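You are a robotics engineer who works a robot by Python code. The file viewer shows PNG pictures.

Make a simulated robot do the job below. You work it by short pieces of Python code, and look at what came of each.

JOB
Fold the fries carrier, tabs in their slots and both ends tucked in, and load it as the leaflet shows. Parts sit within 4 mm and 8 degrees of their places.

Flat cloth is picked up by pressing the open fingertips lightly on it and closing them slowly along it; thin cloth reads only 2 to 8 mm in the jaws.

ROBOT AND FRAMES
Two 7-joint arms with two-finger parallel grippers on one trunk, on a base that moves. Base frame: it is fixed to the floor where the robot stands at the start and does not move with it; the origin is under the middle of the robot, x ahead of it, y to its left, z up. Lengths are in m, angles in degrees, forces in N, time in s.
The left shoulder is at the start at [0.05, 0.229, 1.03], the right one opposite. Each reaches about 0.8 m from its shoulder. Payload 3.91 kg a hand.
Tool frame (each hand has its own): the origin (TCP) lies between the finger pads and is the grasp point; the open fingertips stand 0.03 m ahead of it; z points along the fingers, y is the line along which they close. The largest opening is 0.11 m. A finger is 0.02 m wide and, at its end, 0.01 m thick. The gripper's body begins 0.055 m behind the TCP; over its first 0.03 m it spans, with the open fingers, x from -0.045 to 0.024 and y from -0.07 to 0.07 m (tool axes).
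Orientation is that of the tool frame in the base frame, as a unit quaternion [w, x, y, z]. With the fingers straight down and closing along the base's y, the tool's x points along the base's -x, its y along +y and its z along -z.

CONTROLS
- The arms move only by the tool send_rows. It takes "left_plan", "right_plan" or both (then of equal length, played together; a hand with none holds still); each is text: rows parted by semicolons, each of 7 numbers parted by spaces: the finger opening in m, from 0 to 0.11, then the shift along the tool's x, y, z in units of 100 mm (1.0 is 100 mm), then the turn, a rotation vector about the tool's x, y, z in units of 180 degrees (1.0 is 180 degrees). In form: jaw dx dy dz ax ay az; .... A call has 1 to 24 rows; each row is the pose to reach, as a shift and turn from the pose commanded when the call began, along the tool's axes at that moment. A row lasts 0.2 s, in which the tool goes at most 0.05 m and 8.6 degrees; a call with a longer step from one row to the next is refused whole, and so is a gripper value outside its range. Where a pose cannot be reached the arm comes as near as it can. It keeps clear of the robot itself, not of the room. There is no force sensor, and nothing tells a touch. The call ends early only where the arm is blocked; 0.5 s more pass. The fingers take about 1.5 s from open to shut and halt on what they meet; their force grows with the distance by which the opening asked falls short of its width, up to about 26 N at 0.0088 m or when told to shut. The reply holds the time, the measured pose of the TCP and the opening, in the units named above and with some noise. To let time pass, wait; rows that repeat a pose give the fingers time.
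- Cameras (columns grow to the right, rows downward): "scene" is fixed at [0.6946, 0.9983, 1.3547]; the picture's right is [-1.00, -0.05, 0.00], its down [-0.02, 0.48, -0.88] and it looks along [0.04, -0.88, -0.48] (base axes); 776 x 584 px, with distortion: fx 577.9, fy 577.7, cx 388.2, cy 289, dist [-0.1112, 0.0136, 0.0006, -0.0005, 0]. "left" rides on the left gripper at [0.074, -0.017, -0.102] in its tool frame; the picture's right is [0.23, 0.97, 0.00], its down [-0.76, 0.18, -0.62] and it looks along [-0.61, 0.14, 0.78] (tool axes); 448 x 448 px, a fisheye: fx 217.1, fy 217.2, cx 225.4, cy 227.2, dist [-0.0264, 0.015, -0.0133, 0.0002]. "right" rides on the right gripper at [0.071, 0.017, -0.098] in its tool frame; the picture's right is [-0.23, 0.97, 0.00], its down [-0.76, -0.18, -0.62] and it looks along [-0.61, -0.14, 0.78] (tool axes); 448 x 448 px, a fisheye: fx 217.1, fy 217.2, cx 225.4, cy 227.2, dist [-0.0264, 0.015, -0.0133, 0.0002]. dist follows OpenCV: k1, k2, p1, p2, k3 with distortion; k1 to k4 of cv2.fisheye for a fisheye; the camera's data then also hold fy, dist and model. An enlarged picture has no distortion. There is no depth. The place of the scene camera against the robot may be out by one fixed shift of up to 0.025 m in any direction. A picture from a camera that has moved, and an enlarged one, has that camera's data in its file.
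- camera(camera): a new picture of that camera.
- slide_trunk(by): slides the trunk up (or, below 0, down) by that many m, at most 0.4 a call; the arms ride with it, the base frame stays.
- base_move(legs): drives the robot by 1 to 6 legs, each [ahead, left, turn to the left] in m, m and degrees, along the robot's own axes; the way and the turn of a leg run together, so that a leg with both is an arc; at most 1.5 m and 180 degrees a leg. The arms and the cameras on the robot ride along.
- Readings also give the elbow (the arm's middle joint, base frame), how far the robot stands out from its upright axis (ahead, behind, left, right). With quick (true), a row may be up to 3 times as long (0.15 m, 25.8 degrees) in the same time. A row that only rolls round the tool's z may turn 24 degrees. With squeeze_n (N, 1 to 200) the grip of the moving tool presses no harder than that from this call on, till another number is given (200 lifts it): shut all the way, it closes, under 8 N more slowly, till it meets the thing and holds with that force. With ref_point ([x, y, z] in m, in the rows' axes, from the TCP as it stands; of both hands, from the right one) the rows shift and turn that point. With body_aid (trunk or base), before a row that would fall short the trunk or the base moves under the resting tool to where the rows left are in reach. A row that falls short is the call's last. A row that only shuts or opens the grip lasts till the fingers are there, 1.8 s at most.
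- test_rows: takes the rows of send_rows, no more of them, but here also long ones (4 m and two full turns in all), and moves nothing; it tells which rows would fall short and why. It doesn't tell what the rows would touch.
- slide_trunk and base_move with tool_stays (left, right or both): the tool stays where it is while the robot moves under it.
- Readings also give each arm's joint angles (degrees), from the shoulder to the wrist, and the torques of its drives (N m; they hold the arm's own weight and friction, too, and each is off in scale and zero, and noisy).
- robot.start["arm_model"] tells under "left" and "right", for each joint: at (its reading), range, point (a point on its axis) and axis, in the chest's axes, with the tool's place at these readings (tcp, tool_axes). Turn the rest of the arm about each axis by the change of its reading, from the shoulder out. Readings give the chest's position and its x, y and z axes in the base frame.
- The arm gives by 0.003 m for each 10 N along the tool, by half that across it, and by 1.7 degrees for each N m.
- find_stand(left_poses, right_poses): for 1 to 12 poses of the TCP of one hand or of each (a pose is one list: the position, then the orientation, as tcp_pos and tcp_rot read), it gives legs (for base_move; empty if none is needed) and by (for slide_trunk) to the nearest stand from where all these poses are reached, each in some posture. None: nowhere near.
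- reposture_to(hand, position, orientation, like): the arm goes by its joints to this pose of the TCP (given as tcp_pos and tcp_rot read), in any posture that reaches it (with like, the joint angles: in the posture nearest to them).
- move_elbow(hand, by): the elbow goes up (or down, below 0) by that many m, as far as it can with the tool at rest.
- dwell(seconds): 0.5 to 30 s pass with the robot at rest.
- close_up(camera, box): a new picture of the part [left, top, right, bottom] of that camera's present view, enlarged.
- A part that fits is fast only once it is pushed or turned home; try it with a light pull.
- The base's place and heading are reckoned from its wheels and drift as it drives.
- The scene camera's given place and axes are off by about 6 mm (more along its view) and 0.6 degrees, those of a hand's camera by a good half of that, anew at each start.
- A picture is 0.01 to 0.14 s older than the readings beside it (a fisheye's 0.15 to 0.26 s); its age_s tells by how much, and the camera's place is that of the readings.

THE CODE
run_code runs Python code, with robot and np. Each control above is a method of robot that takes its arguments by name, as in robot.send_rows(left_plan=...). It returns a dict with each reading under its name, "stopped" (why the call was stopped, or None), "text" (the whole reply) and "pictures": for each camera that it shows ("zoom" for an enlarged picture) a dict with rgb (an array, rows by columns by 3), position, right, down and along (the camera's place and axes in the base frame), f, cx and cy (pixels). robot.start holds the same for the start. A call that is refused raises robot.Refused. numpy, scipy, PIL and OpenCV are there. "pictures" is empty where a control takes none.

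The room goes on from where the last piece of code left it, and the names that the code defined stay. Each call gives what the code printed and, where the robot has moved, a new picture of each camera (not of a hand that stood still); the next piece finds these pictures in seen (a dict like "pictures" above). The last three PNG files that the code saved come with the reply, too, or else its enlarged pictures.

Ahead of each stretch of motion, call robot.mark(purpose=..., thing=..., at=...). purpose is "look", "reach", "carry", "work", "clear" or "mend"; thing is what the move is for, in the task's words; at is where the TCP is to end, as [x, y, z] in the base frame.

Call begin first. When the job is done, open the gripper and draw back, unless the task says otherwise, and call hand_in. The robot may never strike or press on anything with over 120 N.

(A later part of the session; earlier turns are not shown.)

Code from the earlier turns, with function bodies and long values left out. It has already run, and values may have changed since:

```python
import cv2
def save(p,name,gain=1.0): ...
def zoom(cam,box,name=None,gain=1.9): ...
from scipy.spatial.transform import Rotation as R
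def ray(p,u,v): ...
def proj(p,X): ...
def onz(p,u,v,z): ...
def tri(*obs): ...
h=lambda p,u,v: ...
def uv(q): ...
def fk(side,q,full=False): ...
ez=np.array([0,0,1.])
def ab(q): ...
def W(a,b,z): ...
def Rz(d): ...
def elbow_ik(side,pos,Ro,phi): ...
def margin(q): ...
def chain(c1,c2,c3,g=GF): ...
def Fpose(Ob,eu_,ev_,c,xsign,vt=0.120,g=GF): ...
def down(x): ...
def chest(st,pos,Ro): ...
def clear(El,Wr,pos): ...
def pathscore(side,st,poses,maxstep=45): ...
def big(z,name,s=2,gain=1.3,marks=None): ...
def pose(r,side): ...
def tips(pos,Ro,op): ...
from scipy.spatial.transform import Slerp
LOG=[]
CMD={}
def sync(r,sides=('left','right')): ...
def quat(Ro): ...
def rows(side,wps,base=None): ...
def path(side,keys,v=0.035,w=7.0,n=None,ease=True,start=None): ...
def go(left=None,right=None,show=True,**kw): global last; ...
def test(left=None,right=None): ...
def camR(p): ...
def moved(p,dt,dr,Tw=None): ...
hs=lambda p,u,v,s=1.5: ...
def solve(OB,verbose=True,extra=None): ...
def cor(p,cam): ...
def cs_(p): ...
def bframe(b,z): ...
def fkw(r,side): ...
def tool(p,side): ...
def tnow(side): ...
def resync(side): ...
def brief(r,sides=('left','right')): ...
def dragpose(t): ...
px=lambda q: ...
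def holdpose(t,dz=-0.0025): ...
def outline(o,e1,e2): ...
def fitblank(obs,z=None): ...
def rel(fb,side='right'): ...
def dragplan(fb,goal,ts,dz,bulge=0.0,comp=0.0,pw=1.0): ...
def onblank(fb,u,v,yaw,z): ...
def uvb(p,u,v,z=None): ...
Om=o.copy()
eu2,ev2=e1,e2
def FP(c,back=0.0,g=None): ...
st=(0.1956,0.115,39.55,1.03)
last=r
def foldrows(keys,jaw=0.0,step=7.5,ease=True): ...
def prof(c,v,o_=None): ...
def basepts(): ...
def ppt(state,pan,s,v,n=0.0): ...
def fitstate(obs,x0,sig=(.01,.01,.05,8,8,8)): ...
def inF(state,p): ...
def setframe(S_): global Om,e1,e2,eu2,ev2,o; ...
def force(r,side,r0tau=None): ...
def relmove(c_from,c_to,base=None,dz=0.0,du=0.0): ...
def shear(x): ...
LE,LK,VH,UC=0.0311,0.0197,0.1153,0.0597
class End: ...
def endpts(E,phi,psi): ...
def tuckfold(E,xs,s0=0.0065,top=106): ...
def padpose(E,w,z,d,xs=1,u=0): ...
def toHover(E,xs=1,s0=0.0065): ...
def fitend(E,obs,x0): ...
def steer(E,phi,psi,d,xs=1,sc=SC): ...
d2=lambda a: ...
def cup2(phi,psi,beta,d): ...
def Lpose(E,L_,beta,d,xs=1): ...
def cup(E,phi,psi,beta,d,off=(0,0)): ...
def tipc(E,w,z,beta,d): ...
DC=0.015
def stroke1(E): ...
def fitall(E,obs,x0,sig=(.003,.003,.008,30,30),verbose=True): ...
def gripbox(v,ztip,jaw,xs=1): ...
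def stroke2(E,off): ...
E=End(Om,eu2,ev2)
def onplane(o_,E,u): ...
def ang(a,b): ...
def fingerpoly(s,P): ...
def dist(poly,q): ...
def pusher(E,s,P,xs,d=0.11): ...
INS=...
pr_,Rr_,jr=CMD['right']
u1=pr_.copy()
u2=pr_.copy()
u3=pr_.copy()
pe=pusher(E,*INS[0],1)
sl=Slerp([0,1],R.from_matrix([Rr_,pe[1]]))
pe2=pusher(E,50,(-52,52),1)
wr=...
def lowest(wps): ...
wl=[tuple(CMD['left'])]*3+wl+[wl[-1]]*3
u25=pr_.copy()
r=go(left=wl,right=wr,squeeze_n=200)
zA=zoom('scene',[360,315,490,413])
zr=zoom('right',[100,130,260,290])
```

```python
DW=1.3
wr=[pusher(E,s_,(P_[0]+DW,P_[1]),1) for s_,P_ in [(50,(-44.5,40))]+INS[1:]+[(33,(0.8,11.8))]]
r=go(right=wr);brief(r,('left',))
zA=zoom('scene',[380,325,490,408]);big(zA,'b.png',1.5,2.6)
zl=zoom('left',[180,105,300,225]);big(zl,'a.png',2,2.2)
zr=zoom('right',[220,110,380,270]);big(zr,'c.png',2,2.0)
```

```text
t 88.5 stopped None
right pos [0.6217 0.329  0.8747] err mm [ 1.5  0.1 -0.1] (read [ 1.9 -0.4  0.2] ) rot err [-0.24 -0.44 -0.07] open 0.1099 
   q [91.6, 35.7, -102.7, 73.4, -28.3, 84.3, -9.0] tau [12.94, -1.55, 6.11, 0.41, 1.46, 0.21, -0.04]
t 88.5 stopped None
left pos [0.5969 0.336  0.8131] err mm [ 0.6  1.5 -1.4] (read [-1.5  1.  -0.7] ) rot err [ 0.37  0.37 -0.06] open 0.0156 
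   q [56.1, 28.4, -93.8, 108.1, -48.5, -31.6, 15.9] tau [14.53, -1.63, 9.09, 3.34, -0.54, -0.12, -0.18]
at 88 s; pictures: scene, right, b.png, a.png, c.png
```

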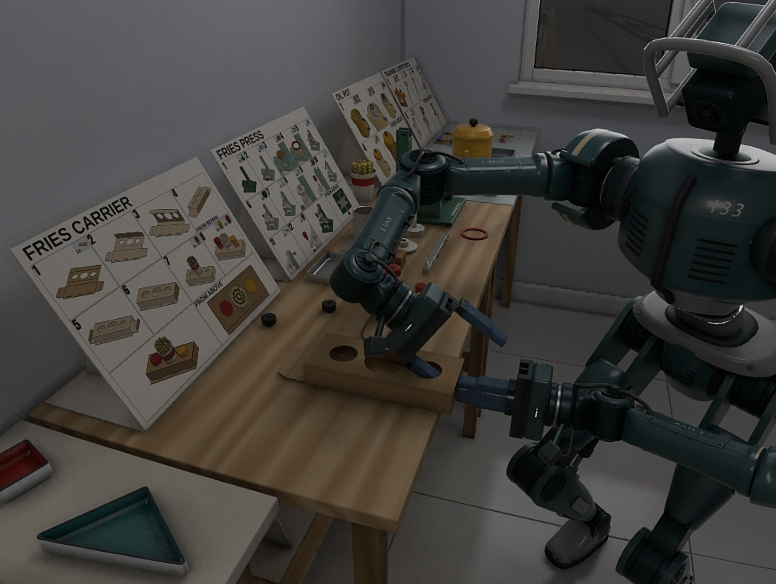

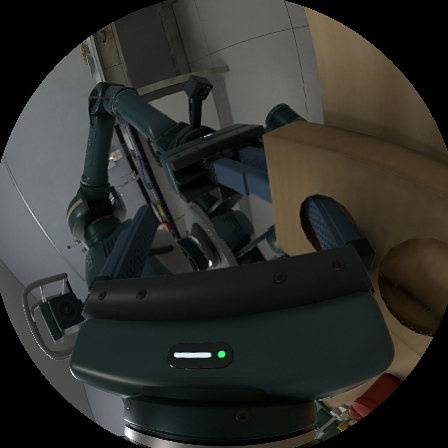

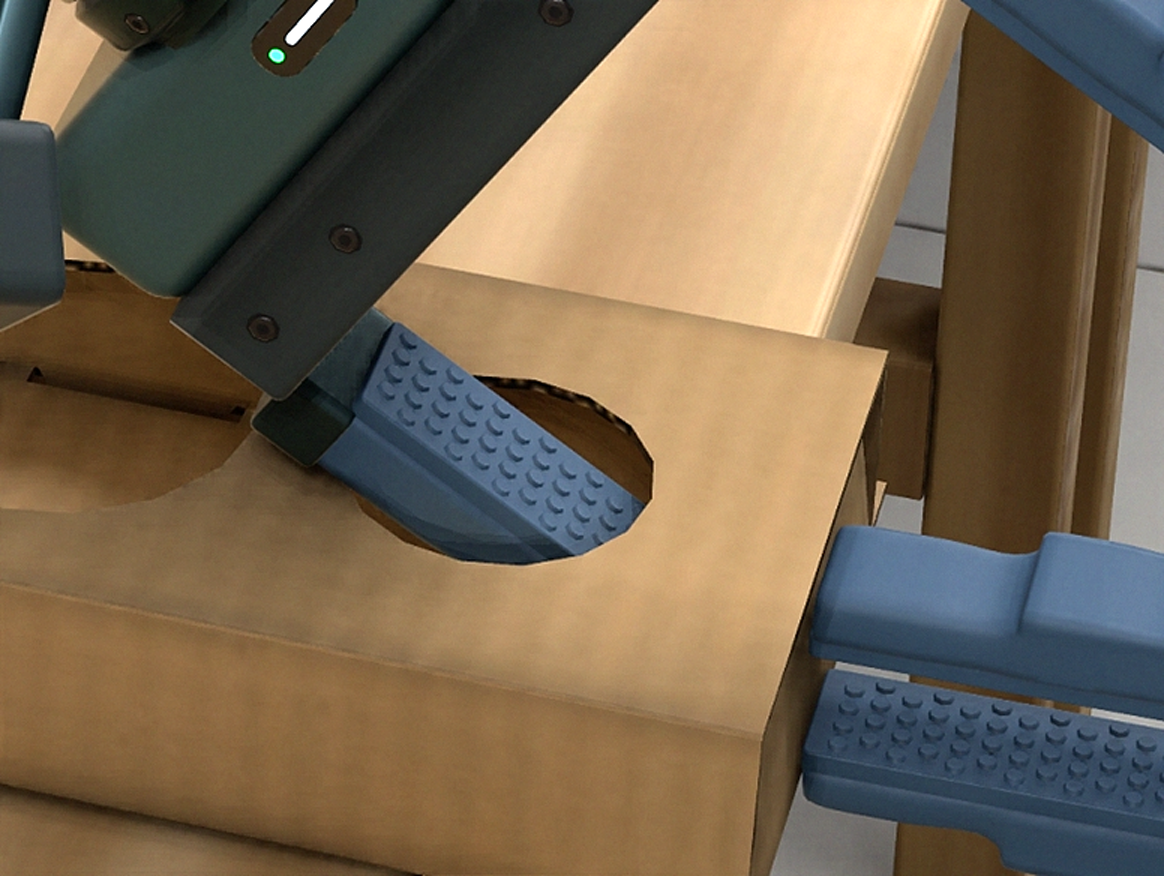

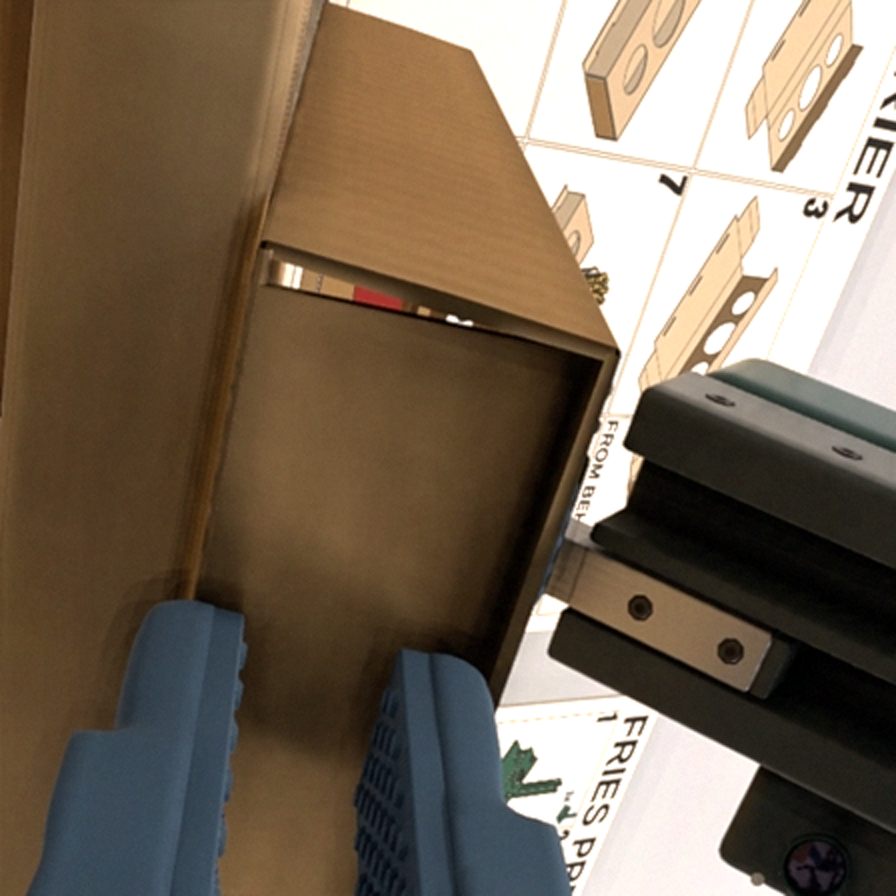

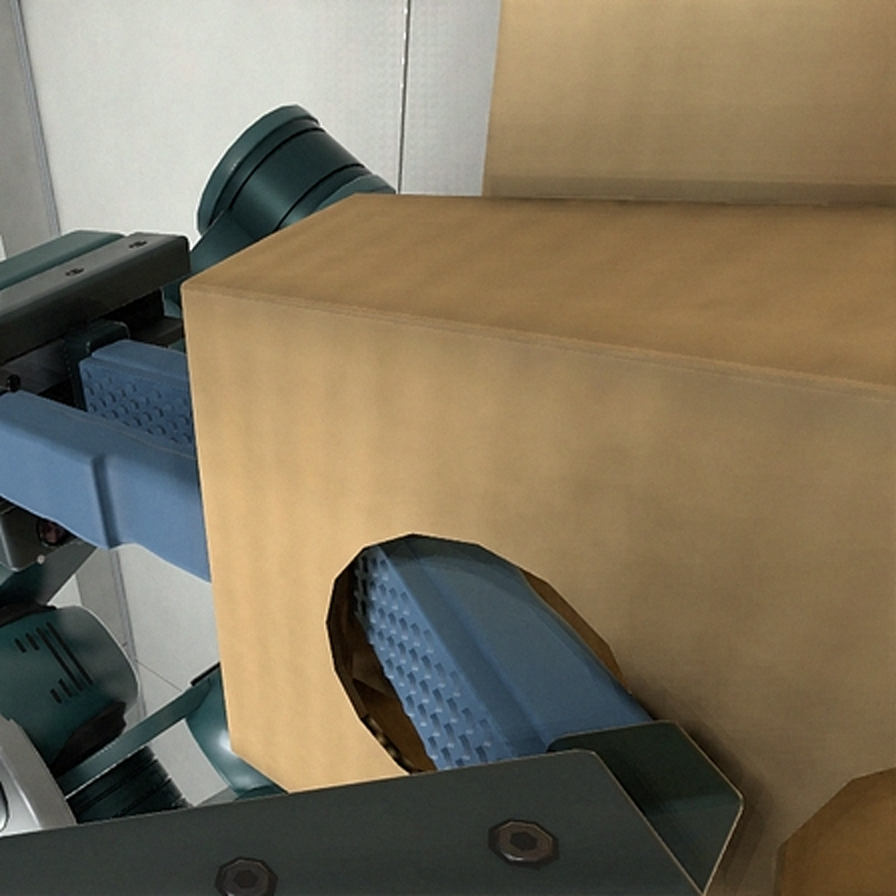

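```python
import inspect
print(E.O,E.out,E.eu,Om,eu2,ev2,UC,VH,LE,LK,DW if 'DW' in globals() else None)
pl=cor(robot.camera(camera='left')['pictures']['left'],'left');pr=cor(robot.camera(camera='right')['pictures']['right'],'right');ps=cs_(robot.camera(camera='scene')['pictures']['scene'])
big(pl,'l.png',2,1.3,endpts(E,90,90)[:2]+endpts(E,90,90)[2:4]);big(pr,'r.png',2,1.3,endpts(E,90,90)[:4]);big(ps,'s.png',1.5,1.3)
```

```text
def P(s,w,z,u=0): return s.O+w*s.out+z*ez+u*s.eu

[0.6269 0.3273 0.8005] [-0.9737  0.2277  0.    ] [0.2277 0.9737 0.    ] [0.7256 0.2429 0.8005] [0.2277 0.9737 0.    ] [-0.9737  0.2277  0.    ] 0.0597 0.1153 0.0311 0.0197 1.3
at 88 s; pictures: l.png, r.png, s.png
```

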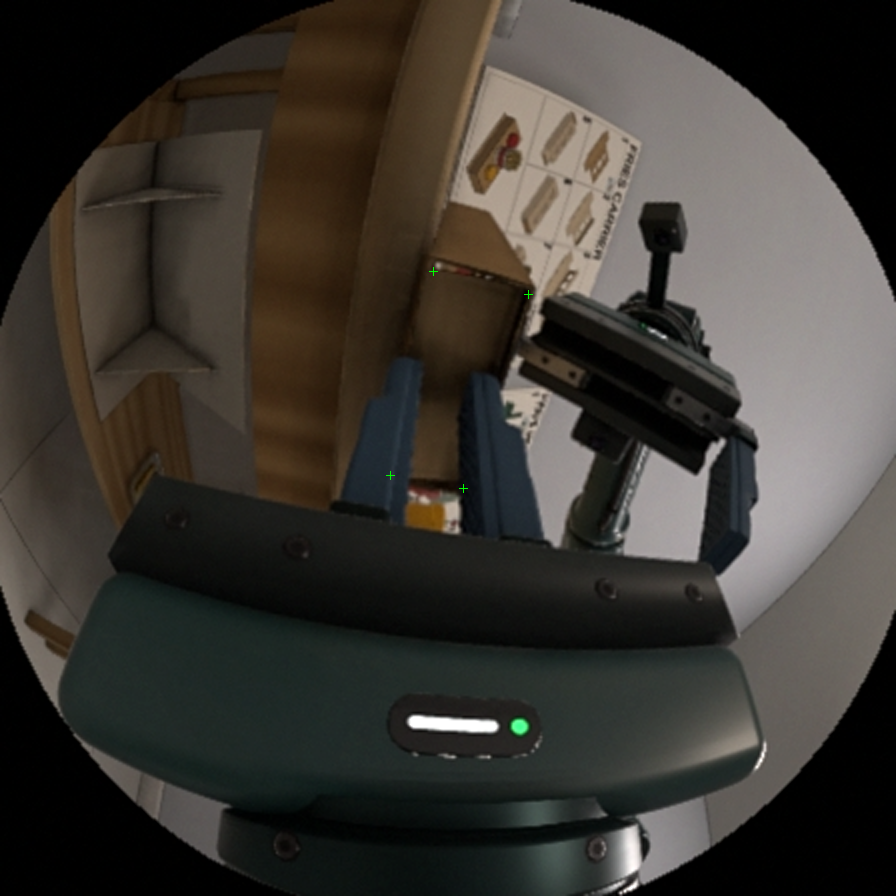

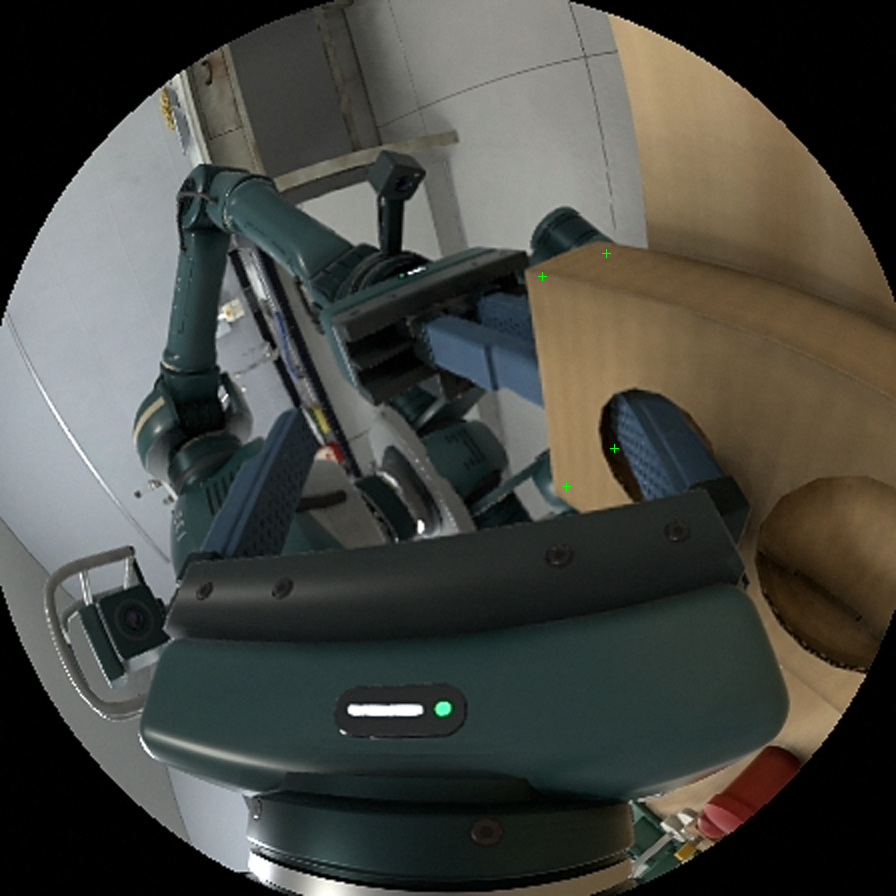

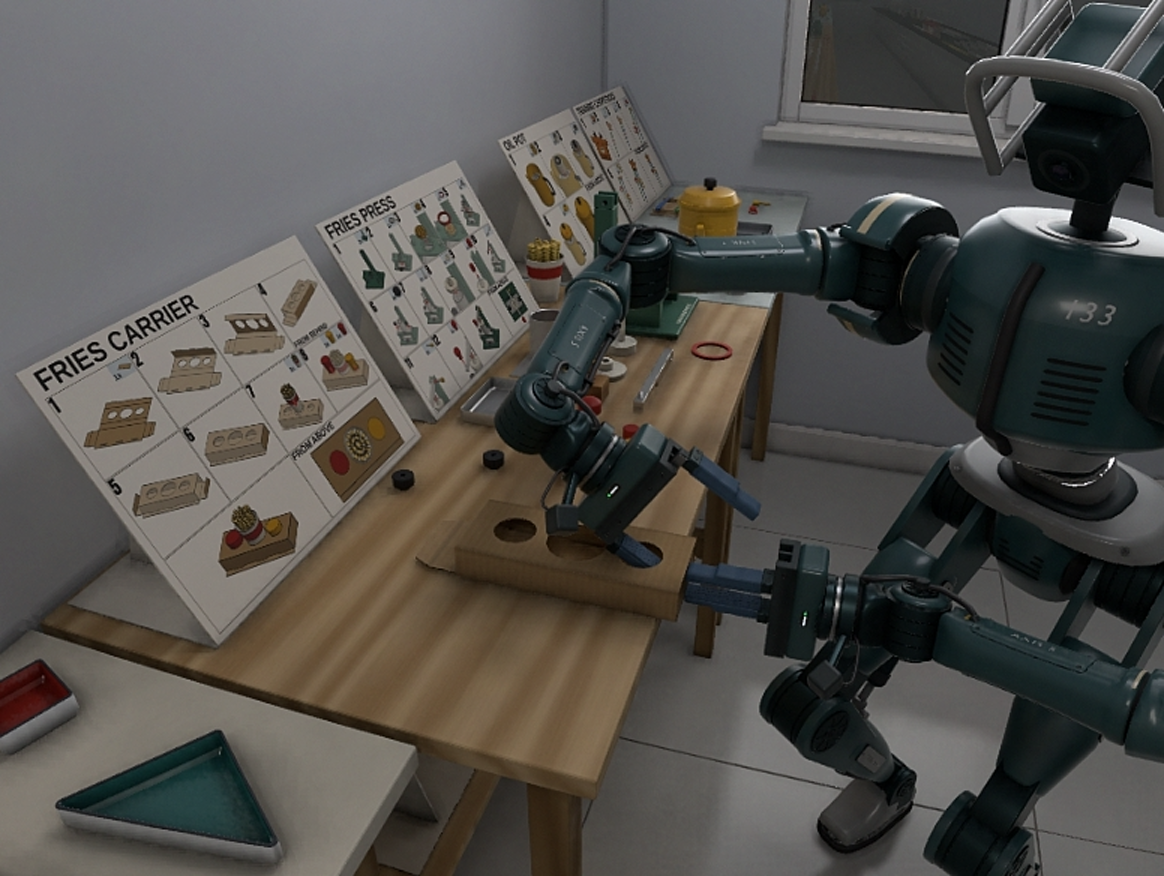

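```python
z1=cor(zoom('left',[195,105,285,195]),'left');big(z1,'z1.png',2,3.0)
z2=cor(zoom('left',[180,190,270,280]),'left');big(z2,'z2.png',2,3.0)
z3=cs_(zoom('scene',[400,330,500,430]));big(z3,'z3.png',1.5,2.0)
print(z1['rgb'].shape,z3['rgb'].shape)
```

```text
(448, 448, 3) (584, 776, 3)
at 88 s; pictures: z1.png, z2.png, z3.png
```

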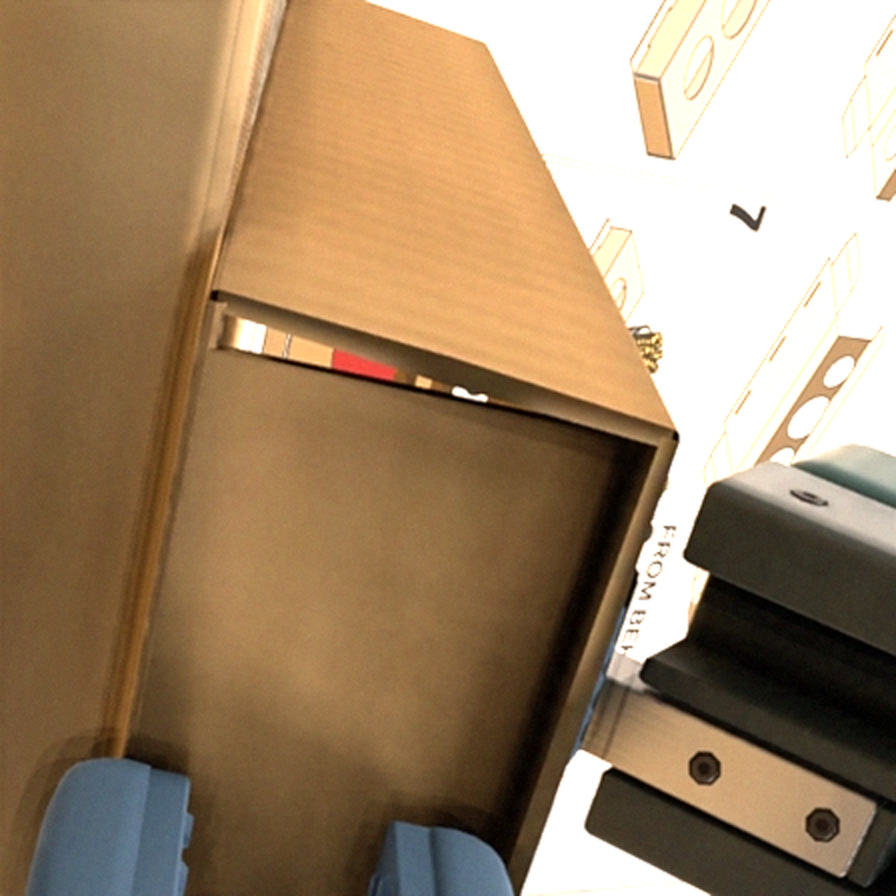

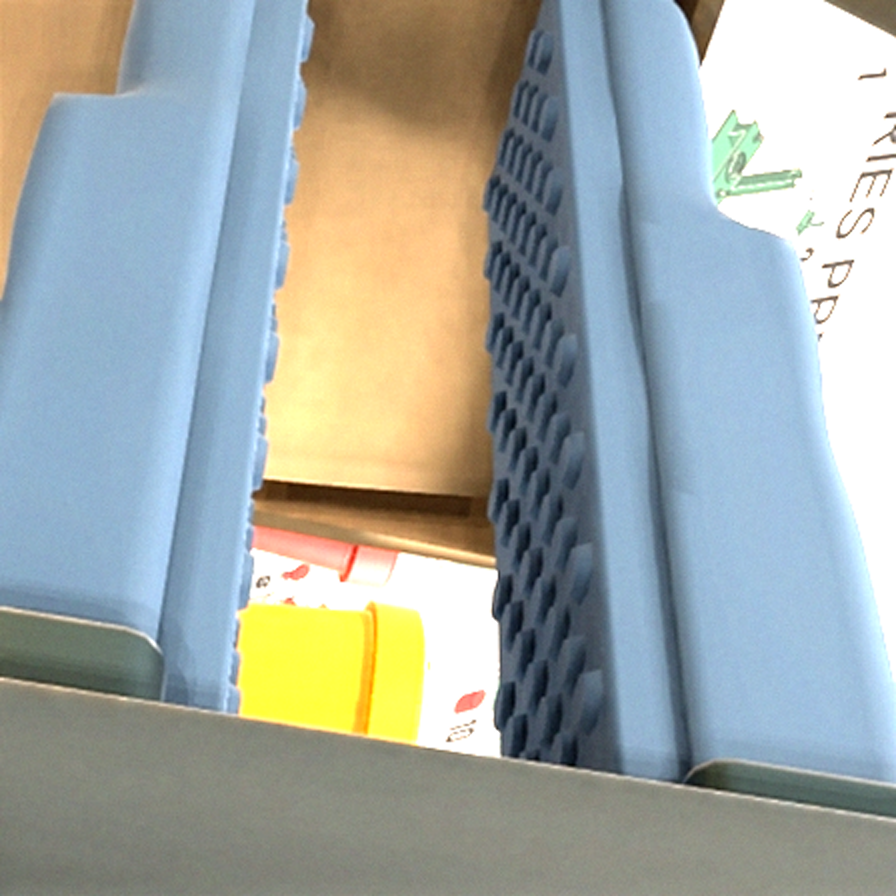

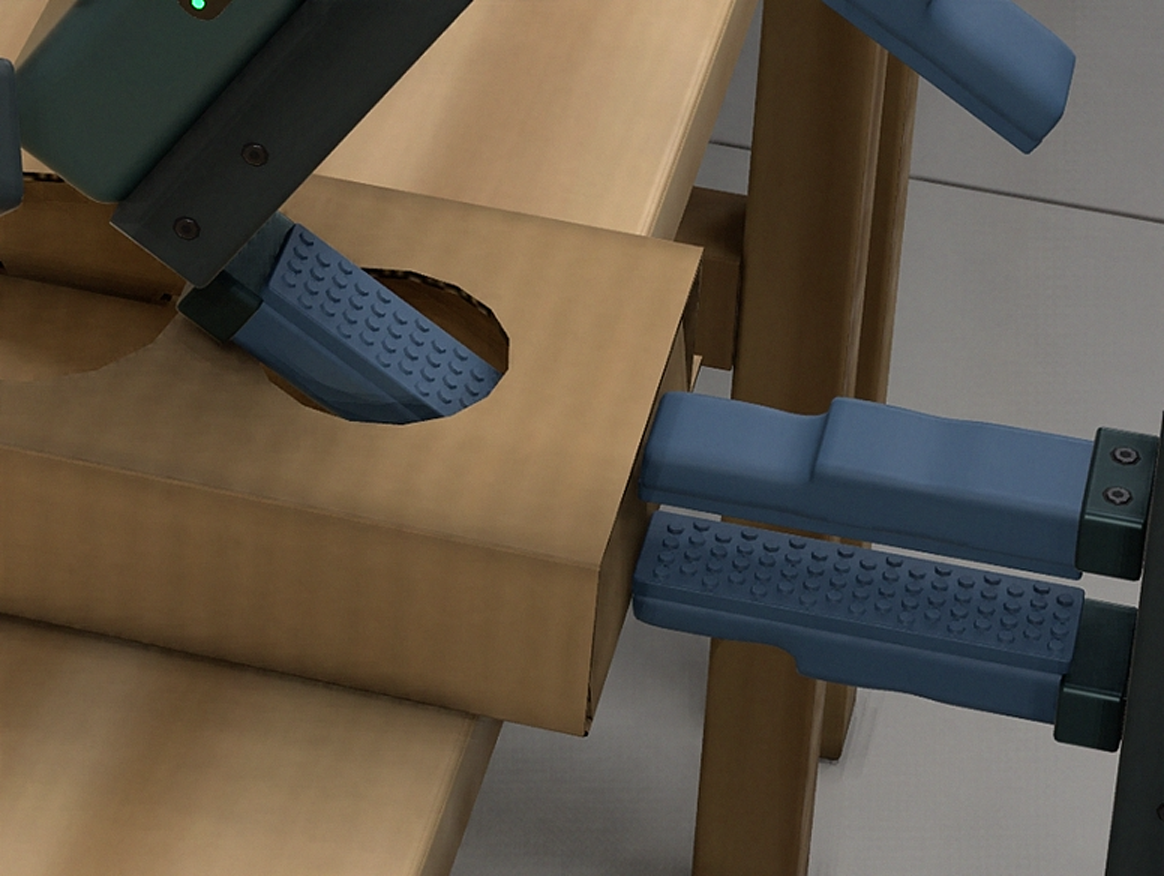

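```python
a=onplane(h(z1,215,295),E,0.0466);b=onplane(h(z1,676,436),E,0.0466);print('back wall edge',a*1000,b*1000,ang(a,b))
for uu in (0.0428,0.0418,0.0438):
    a=onplane(h(z1,222,348),E,uu);b=onplane(h(z1,610,430),E,uu);print(uu,'wall edge',a*1000,b*1000,ang(a,b))
a=onplane(h(z2,262,480),E,-0.0428);b=onplane(h(z2,480,497),E,-0.0428);print('far edge',a*1000,b*1000,ang(a,b))
for nm,o in [('top corner',hs(z3,599,568)),('bottom corner',hs(z3,586,736))]: print(nm,onplane(o,E,0.0466)*1000)
print(onplane(hs(z3,703,247),E,-0.0466)*1000)
for s in ('left','right'):
    p,Ro=tnow(s);print(s,(p-CMD[s][0])*1000)
print(last['left_joint torques'],last['right_joint torques'])
```

```text
back wall edge [-1.457  -1.4799] [ 5.1521 31.6664] 78.7235971279166
0.0428 wall edge [-3.4319 -0.3036] [-7.6059 29.8328] 97.88541639842354
0.0418 wall edge [-7.3922 -0.2884] [-11.6871  30.7214] 97.88541639842364
0.0438 wall edge [ 0.5284 -0.3188] [-3.5246 28.9442] 97.88541639842369
far edge [-0.6884  9.0434] [-3.5341 28.3601] 98.38054508730167
top corner [ 2.2657 35.1097]
bottom corner [ 2.0197 -0.4119]
[ 2.5076 34.5004]
left [ 0.6357  1.5345 -1.4142]
right [ 1.5328  0.0665 -0.0599]
[14.53, -1.63, 9.09, 3.34, -0.54, -0.12, -0.18] [12.94, -1.55, 6.11, 0.41, 1.46, 0.21, -0.04]
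at 88 s; pictures: none, as the robot has not moved
```

```python
k=pusher(E,33,(5.1,11.8),1)
robot.mark(purpose='mend',thing='end wall of the fries carrier',at=list(k[0]))
r=go(right=path('right',[k],n=2))
z1=cor(zoom('left',[195,105,285,195]),'left');big(z1,'z1.png',2,3.0)
z2=cor(zoom('left',[180,190,270,280]),'left');big(z2,'z2.png',2,3.0)
z3=cs_(zoom('scene',[400,330,500,430]));big(z3,'z3.png',1.5,2.0)
print(r['left_joint torques'])
```

```text
t 89.1 stopped None
right pos [0.6201 0.3297 0.8751] err mm [2.8 0.1 0.3] (read [ 2.2 -0.3 -0.2] ) rot err [-0.25 -0.67 -0.06] open 0.1099 
   q [91.8, 35.8, -102.7, 74.0, -28.5, 83.8, -8.7] tau [13.35, -2.25, 6.89, 0.88, 1.98, 0.22, -0.03]
[14.82, -1.56, 9.6, 3.11, -0.57, -0.2, -0.23]
at 89 s; pictures: scene, z1.png, z2.png, z3.png
```

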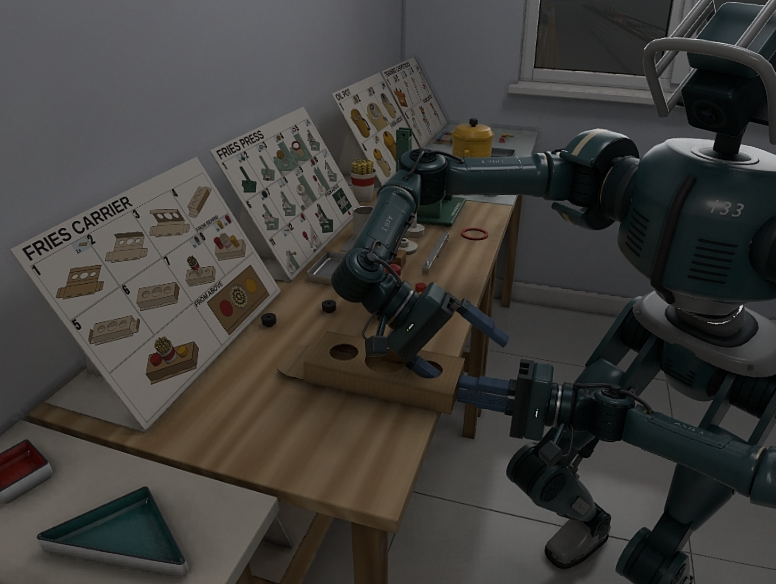

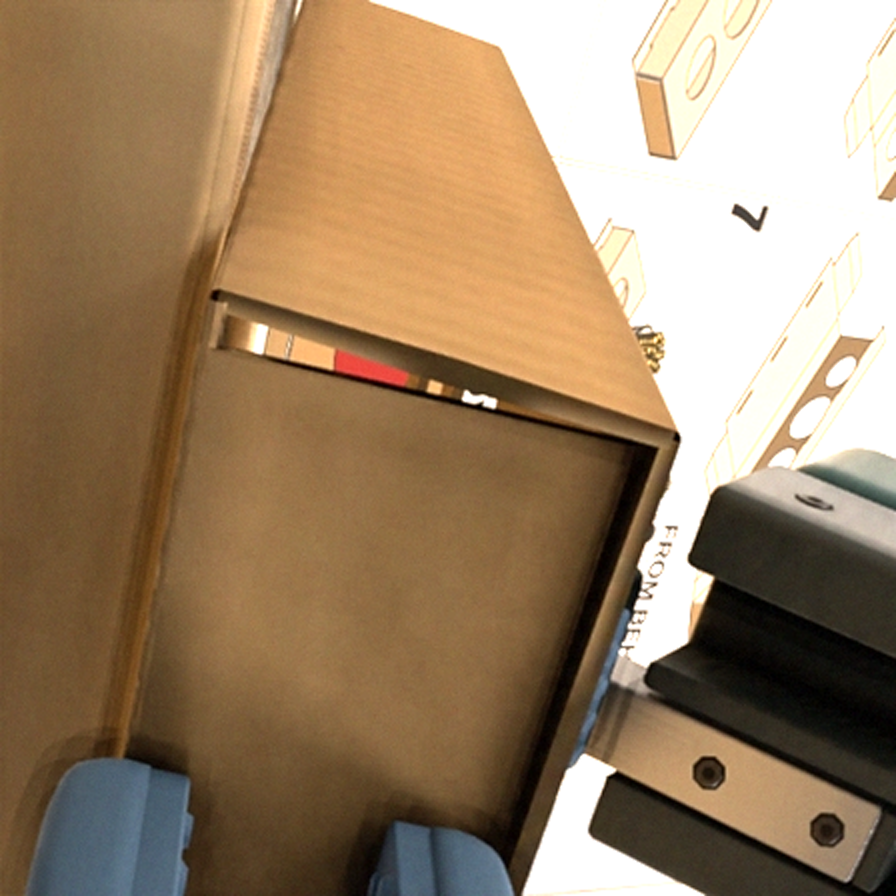

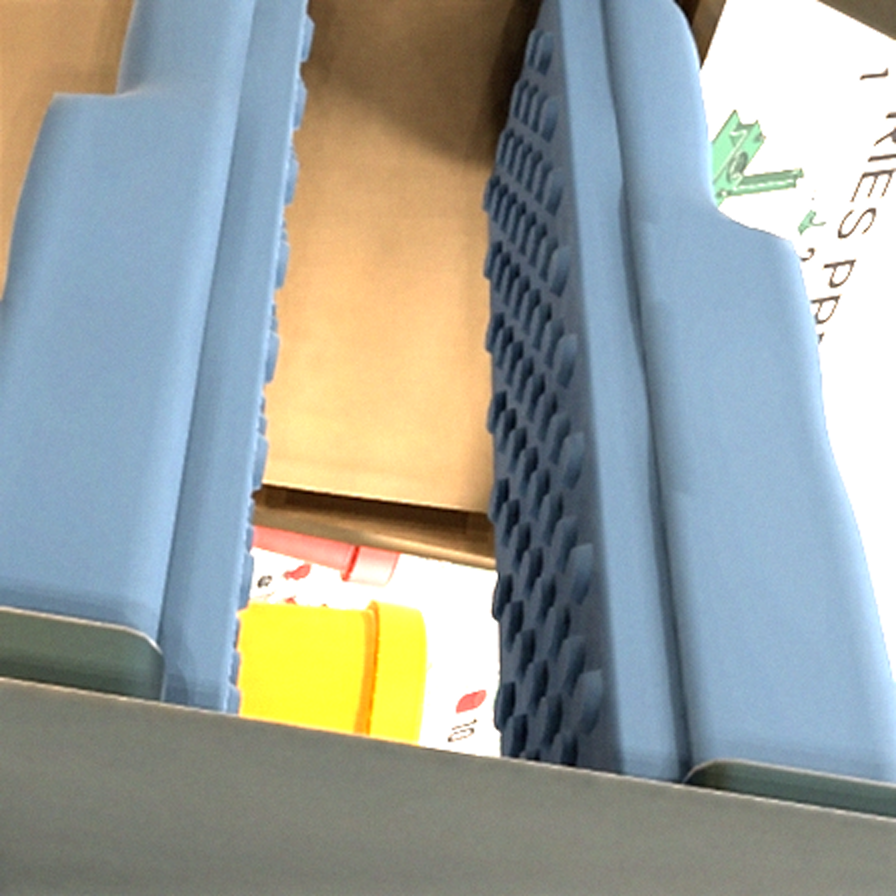

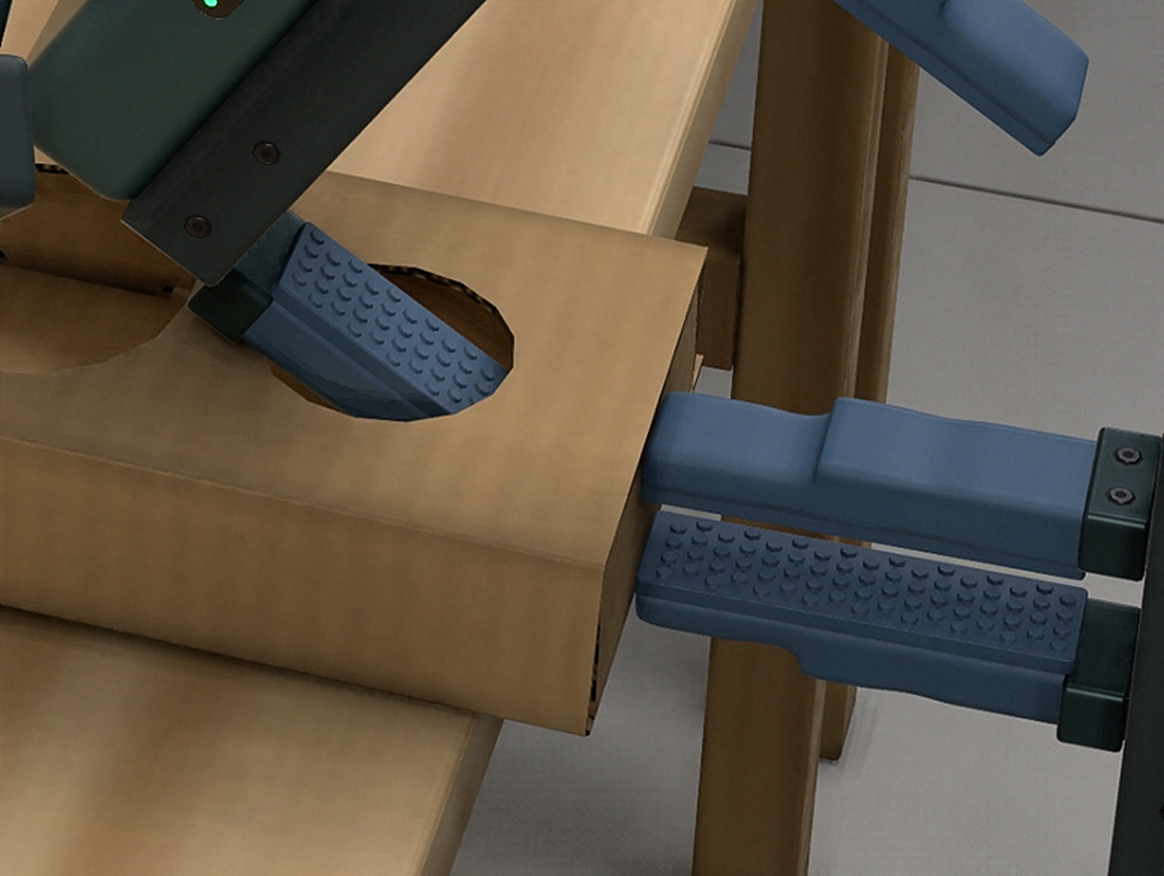

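```python
a=onplane(h(z1,216,295),E,0.0466);b=onplane(h(z1,677,438),E,0.0466);print('back wall edge',a*1000,b*1000,ang(a,b))
a=onplane(h(z1,222,348),E,0.0428);b=onplane(h(z1,630,442),E,0.0428);print('wall edge',a*1000,b*1000,ang(a,b))
a=onplane(h(z2,264,484),E,-0.0428);b=onplane(h(z2,485,513),E,-0.0428);print('far edge',a*1000,b*1000,ang(a,b))
for nm,o in [('top corner',hs(z3,603,568)),('bottom corner',hs(z3,587,736)),('bottom left',hs(z3,0,605))]: print(nm,onplane(o,E,0.0466)*1000)
print(onplane(hs(z3,708,248),E,-0.0466)*1000)
z4=cor(zoom('left',[240,130,280,170]),'left');big(z4,'z4.png',2,4.0)
```

```text
back wall edge [-0.4965 -1.3436] [ 6.5583 31.591 ] 77.90954623504547
wall edge [-2.4591 -0.2401] [-4.6871 31.1054] 94.06564943524172
far edge [0.3615 9.3299] [-0.9812 28.8611] 93.9326745900751
top corner [ 2.9158 35.2646]
bottom corner [ 2.1857 -0.3696]
bottom left [-99.6791   2.7743]
[ 3.4077 34.4707]
at 89 s; pictures: z4.png
```

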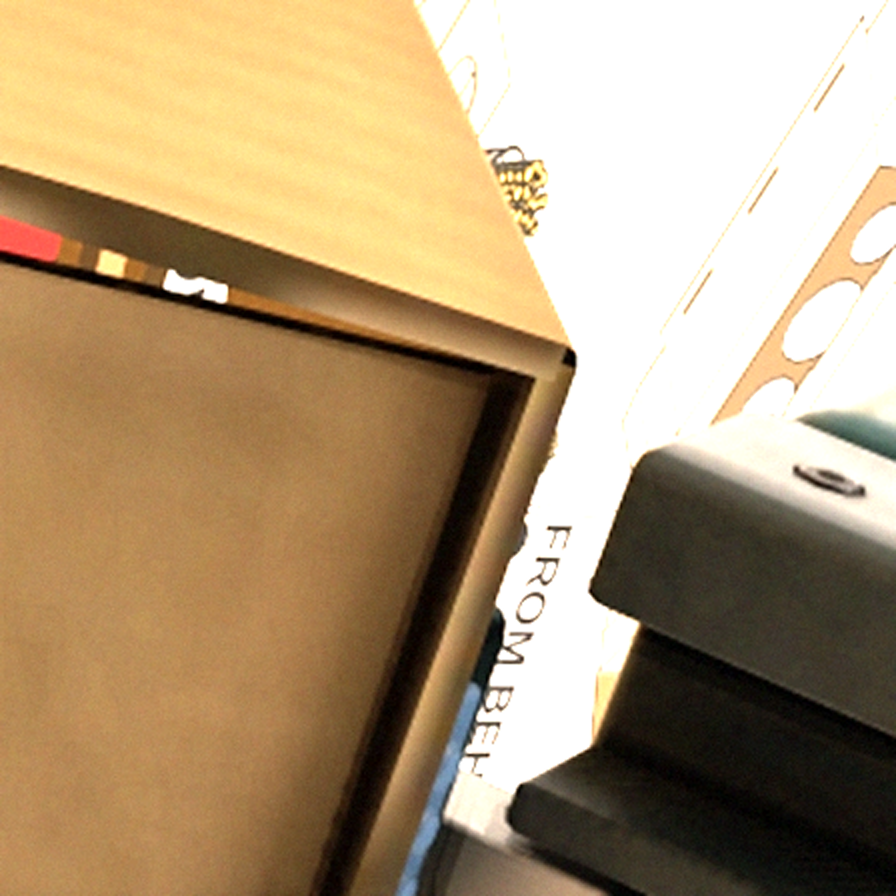

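```python
k=pusher(E,33,(7.6,11.2),1)
robot.mark(purpose='mend',thing='end wall of the fries carrier',at=list(k[0]))
r=go(right=path('right',[k],n=2))
z1=cor(zoom('left',[195,105,285,195]),'left');big(z1,'z1.png',2,3.0)
z2=cor(zoom('left',[180,190,270,280]),'left');big(z2,'z2.png',2,3.0)
z3=cs_(zoom('scene',[400,330,500,430]));big(z3,'z3.png',1.5,2.0)
print(r['left_joint torques'])
```

```text
t 89.7 stopped None
right pos [0.6202 0.3294 0.8755] err mm [ 5.4 -0.7  1.4] (read [ 3.1 -0.5 -0.7] ) rot err [-0.31 -0.87 -0.07] open 0.1099 
   q [91.9, 35.9, -102.7, 74.4, -28.8, 83.5, -8.5] tau [12.69, -3.3, 6.73, 1.57, 2.13, 0.27, -0.04]
[14.77, -1.63, 9.98, 2.77, -0.62, -0.17, -0.16]
at 90 s; pictures: scene, z1.png, z2.png, z3.png
```

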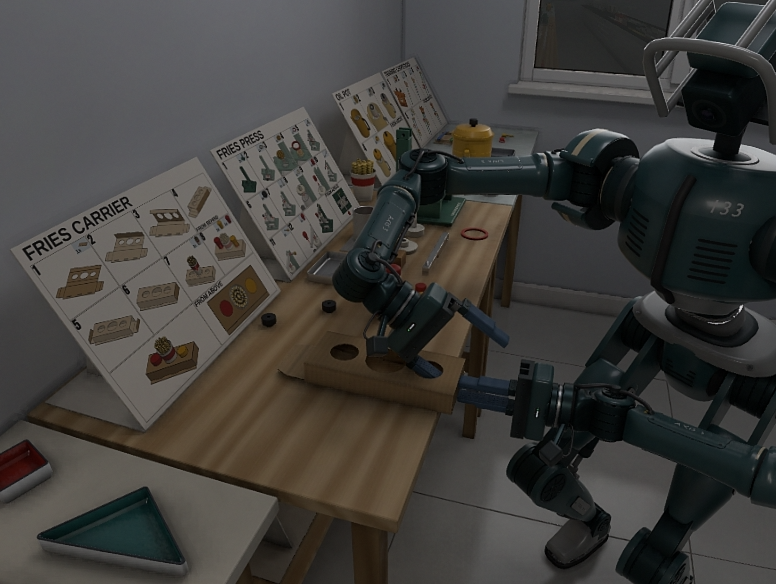

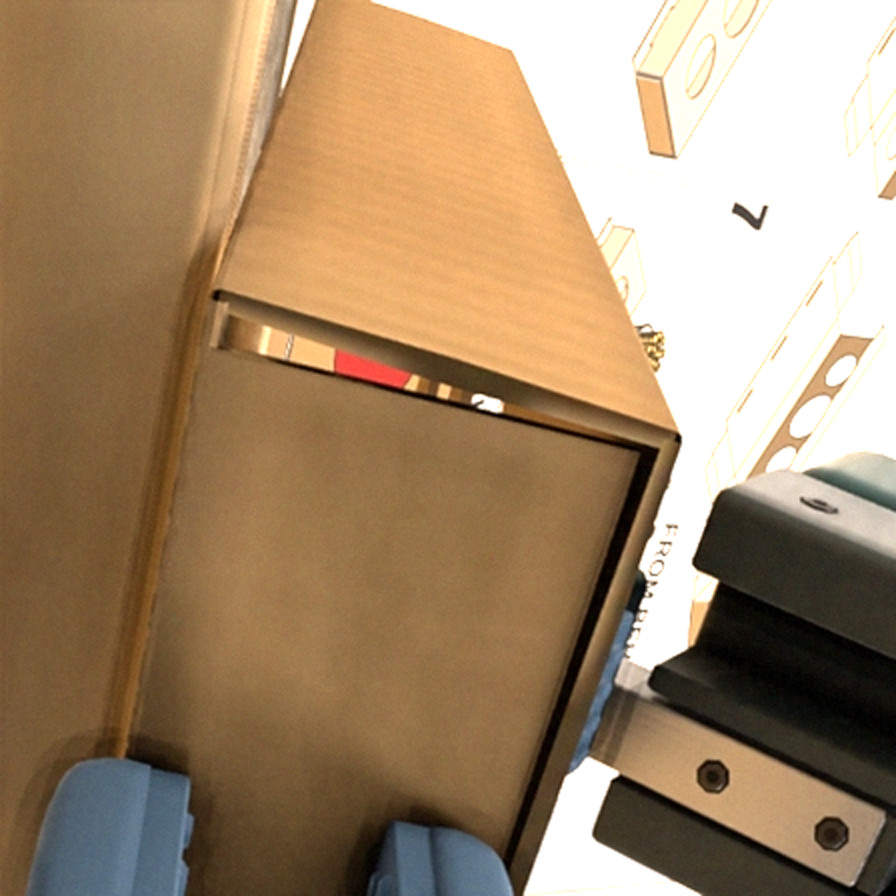

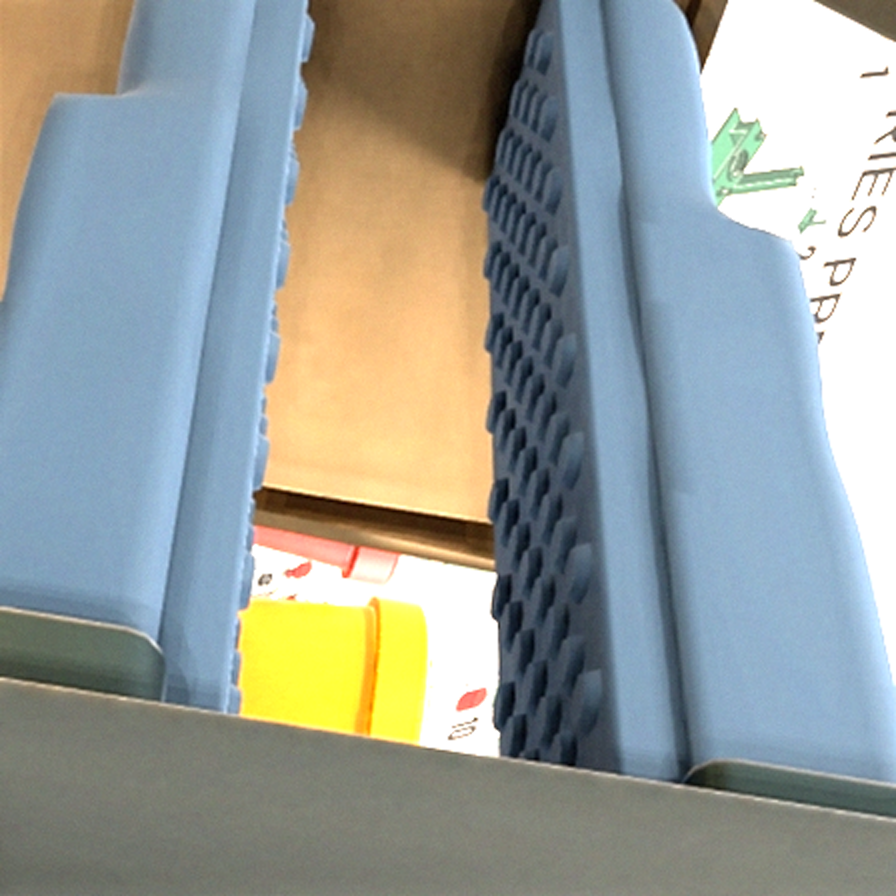

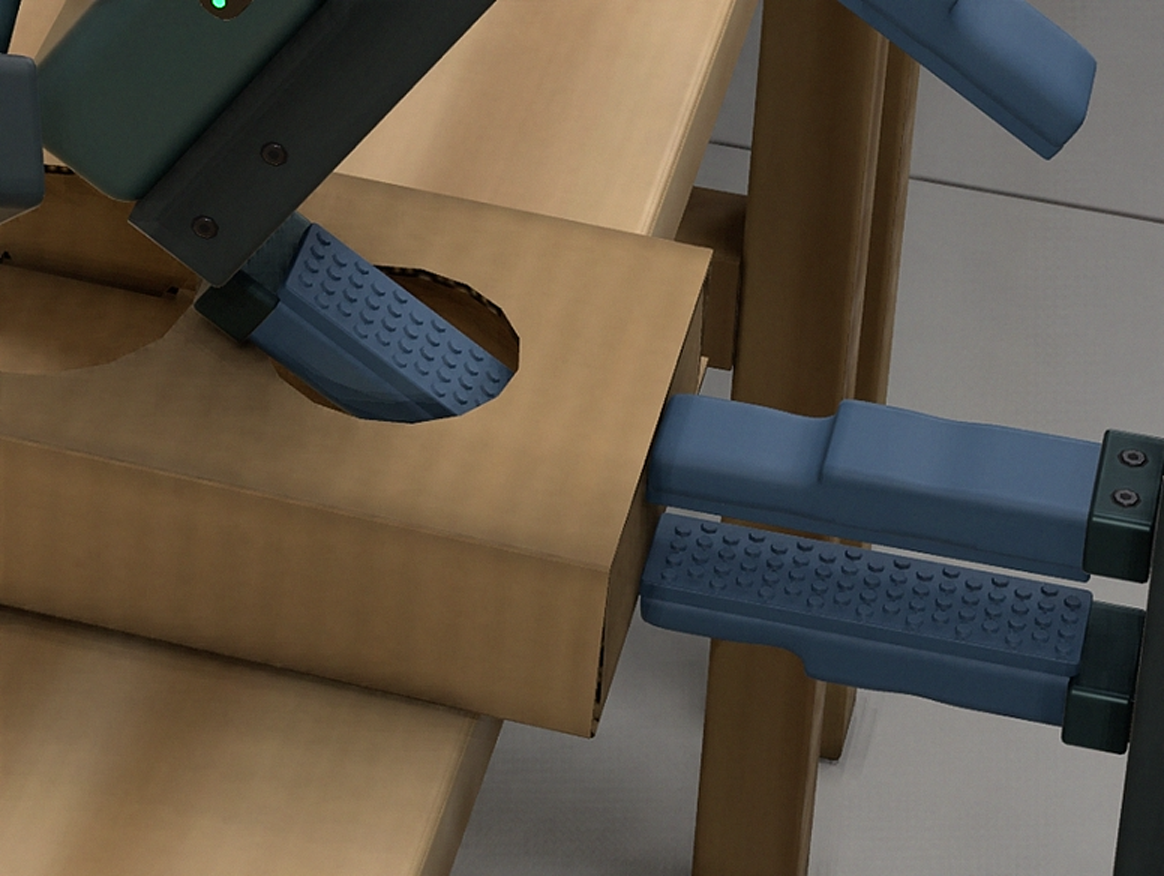

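```python
a=onplane(h(z2,264,486),E,-0.0428);b=onplane(h(z2,487,522),E,-0.0428);print('far edge',a*1000,b*1000,ang(a,b))
for nm,o in [('top corner',hs(z3,609,569)),('bottom corner',hs(z3,592,738)),('bottom left',hs(z3,0,605))]: print(nm,onplane(o,E,0.0466)*1000)
DW=2.4
Om=Om+DW/1000*ev2     # box has slid outward by this much
VG=0.005
exitk=[pusher(E,s,(p[0]+DW,p[1]),1) for s,p in INS[::-1]]
pre=gripbox(VG,0.056,0.11)
mid=((exitk[-1][0]+pre[0])/2+0.014*ez,Slerp([0,1],R.from_matrix([exitk[-1][1],pre[1]]))(0.5).as_matrix(),0.11)
wr1=path('right',exitk,v=0.011,w=4,ease=False);wr2=path('right',[mid,pre],start=exitk[-1],w=7.8,ease=False)
print(len(wr1),len(wr2))
def lowest(k):
    p,Ro,j=k;c=[p+Ro@np.array([x,y*(j/2+e),0.03]) for x in(-.01,.01) for y in(-1,1) for e in(0,.01)];return min(q[2] for q in c)-E.O[2]
print([round(lowest(k)*1000) for k in wr2])
print(test(right=wr1+wr2))
# half turn clearance
g0=gripbox(VG,0.0015,0.08);g1=(E.P(-0.120,0.0315),Rz(-180)@g0[1],0.08)
outl=np.array([[.0353,-.1661],[-.0353,-.1661],[.0428,-.1464],[-.0428,-.1464],[.0466,-.1153],[-.0597,-.1153],[.0466,.1153],[-.0597,.1153]])
cups=[W(0.158,-0.441,0.8),W(0.082,-0.436,0.8)]
for sh in(0,0.02,0.03):
    m=[]
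    for f in np.linspace(0,1,37):
        c=g0[0]+(g1[0]-g0[0])*f+sh*np.sin(np.pi*f)*eu2
        P_=[c+Rz(-180*f)@(u*eu2+(v-VG)*ev2) for u,v in outl]
        m.append(min(np.linalg.norm((q-cp)[:2]) for q in P_ for cp in cups)-0.0235)
    print(sh,round(min(m)*1000))
print(ab(E.O),ab(g1[0]))
for r_ in LOG[-26:]:
    p,Ro=pose(r_,'left');tip=p+0.03*Ro[:,2]-E.O;q,Rq=pose(r_,'right')
    print(r_['t'],'L tip',np.round([tip@E.out*1000,tip[2]*1000,tip@E.eu*1000],1),'beta',round(np.degrees(np.arctan2(-Ro[2,2],-Ro[:,2]@E.out)),1),r_['left_opening'],'| R',np.round([(q-E.O)@E.out*1000,(q-E.O)[2]*1000,(q-E.O)@E.eu*1000]),np.round(Rq[:,0]@E.out,1),r_['right_opening'])
```

```text
far edge [3.2211 9.9133] [ 2.7231 29.4724] 91.4585097156362
top corner [ 3.9015 35.293 ]
bottom corner [ 3.0385 -0.5836]
bottom left [-99.6791   2.7743]
8 13
[41, 44, 47, 50, 52, 55, 58, 60, 61, 61, 60, 58, 56]
every row is in reach
0 -7
0.02 13
0.03 22
[-0.0165 -0.2472] [ 0.1035 -0.2454]
39.3 L tip [ -2.4  19.6 -48.4] beta 0.3 0.0014 | R [-240.   31.   -2.] 1.0 0.0595
40.2 L tip [ -1.6  18.1 -48. ] beta 0.1 0.0014 | R [-240.   31.   -2.] 1.0 0.0595
41.7 L tip [ -2.5  16.3 -51.8] beta 0.1 0.0072 | R [-238.   32.   -2.] 1.0 0.0594
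43.0 L tip [ -2.1  17.2 -51.6] beta 0.0 0.0119 | R [-238.   31.   -1.] 1.0 0.0595
46.9 L tip [61.   0.7 -9.7] beta -0.0 0.02 | R [-238.   31.   -1.] 1.0 0.0595
50.7 L tip [54.7  7.6 -9.2] beta 106.7 0.0007 | R [-239.   31.   -1.] 1.0 0.0594
52.5 L tip [34.  40.  -3.5] beta 91.6 0.0612 | R [-246.   31.   -2.] 1.0 0.0594
54.2 L tip [41.8 43.9 -4.9] beta 90.0 0.0652 | R [-242.   32.   -2.] 1.0 0.0595
55.9 L tip [ 0.4 32.2 -2.5] beta 89.8 0.0681 | R [-242.   32.   -1.] 1.0 0.0595
58.2 L tip [-19.6  26.7  -1.6] beta 89.8 0.0681 | R [-242.   32.   -1.] 1.0 0.0595
62.0 L tip [36.1  4.5 -1.1] beta -9.9 0.0155 | R [-241.   32.   -1.] 1.0 0.0595
64.2 L tip [15.1 20.4  0.1] beta 19.1 0.0155 | R [-241.   32.   -1.] 1.0 0.0595
68.1 L tip [38.7 50.3 -0.2] beta 80.3 0.0336 | R [-130.   77.   -1.] 1.0 0.11
71.0 L tip [37.1  8.8 -1.2] beta -2.0 0.0153 | R [-127.   34.   -3.] 1.0 0.0946
72.8 L tip [15.2 21.3 -1.2] beta 20.9 0.0158 | R [-127.   34.   -3.] 1.0 0.0946
74.9 L tip [ 6.8 30.6  0.3] beta 28.0 0.0172 | R [-131.   34.    0.] 1.0 0.0946
76.3 L tip [10.1 21.6 -0.5] beta 22.0 0.0155 | R [-128.   32.   -2.] 1.0 0.0945
78.1 L tip [ 2.9 31.3 -1.5] beta 22.2 0.0155 | R [-128.   32.   -2.] 1.0 0.0945
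78.9 L tip [-1.4 30.8 -0.4] beta 22.2 0.0156 | R [-128.   32.   -2.] 1.0 0.0945
79.6 L tip [-3.3 32.1 -0.8] beta 22.4 0.0156 | R [-128.   32.   -2.] 1.0 0.0945
80.4 L tip [-11.2  31.6  -2. ] beta 22.2 0.0157 | R [-128.   32.   -2.] 1.0 0.0945
81.6 L tip [23.2 30.8 -1.4] beta 22.1 0.0157 | R [-128.   32.   -1.] 1.0 0.0945
86.0 L tip [ 1.1 13.7  0.4] beta 0.4 0.0157 | R [-24. 102.  -1.] -0.0 0.1099
88.5 L tip [ 3.2 13.1  0.6] beta 0.4 0.0156 | R [ 5. 74.  0.] -0.0 0.1099
89.1 L tip [ 3.6 13.   0.5] beta 0.4 0.0156 | R [ 8. 74.  0.] 0.0 0.1099
89.7 L tip [ 4.1 13.5  1.2] beta 0.5 0.0156 | R [ 9. 73.  0.] -0.0 0.1099
at 90 s; pictures: scene
```

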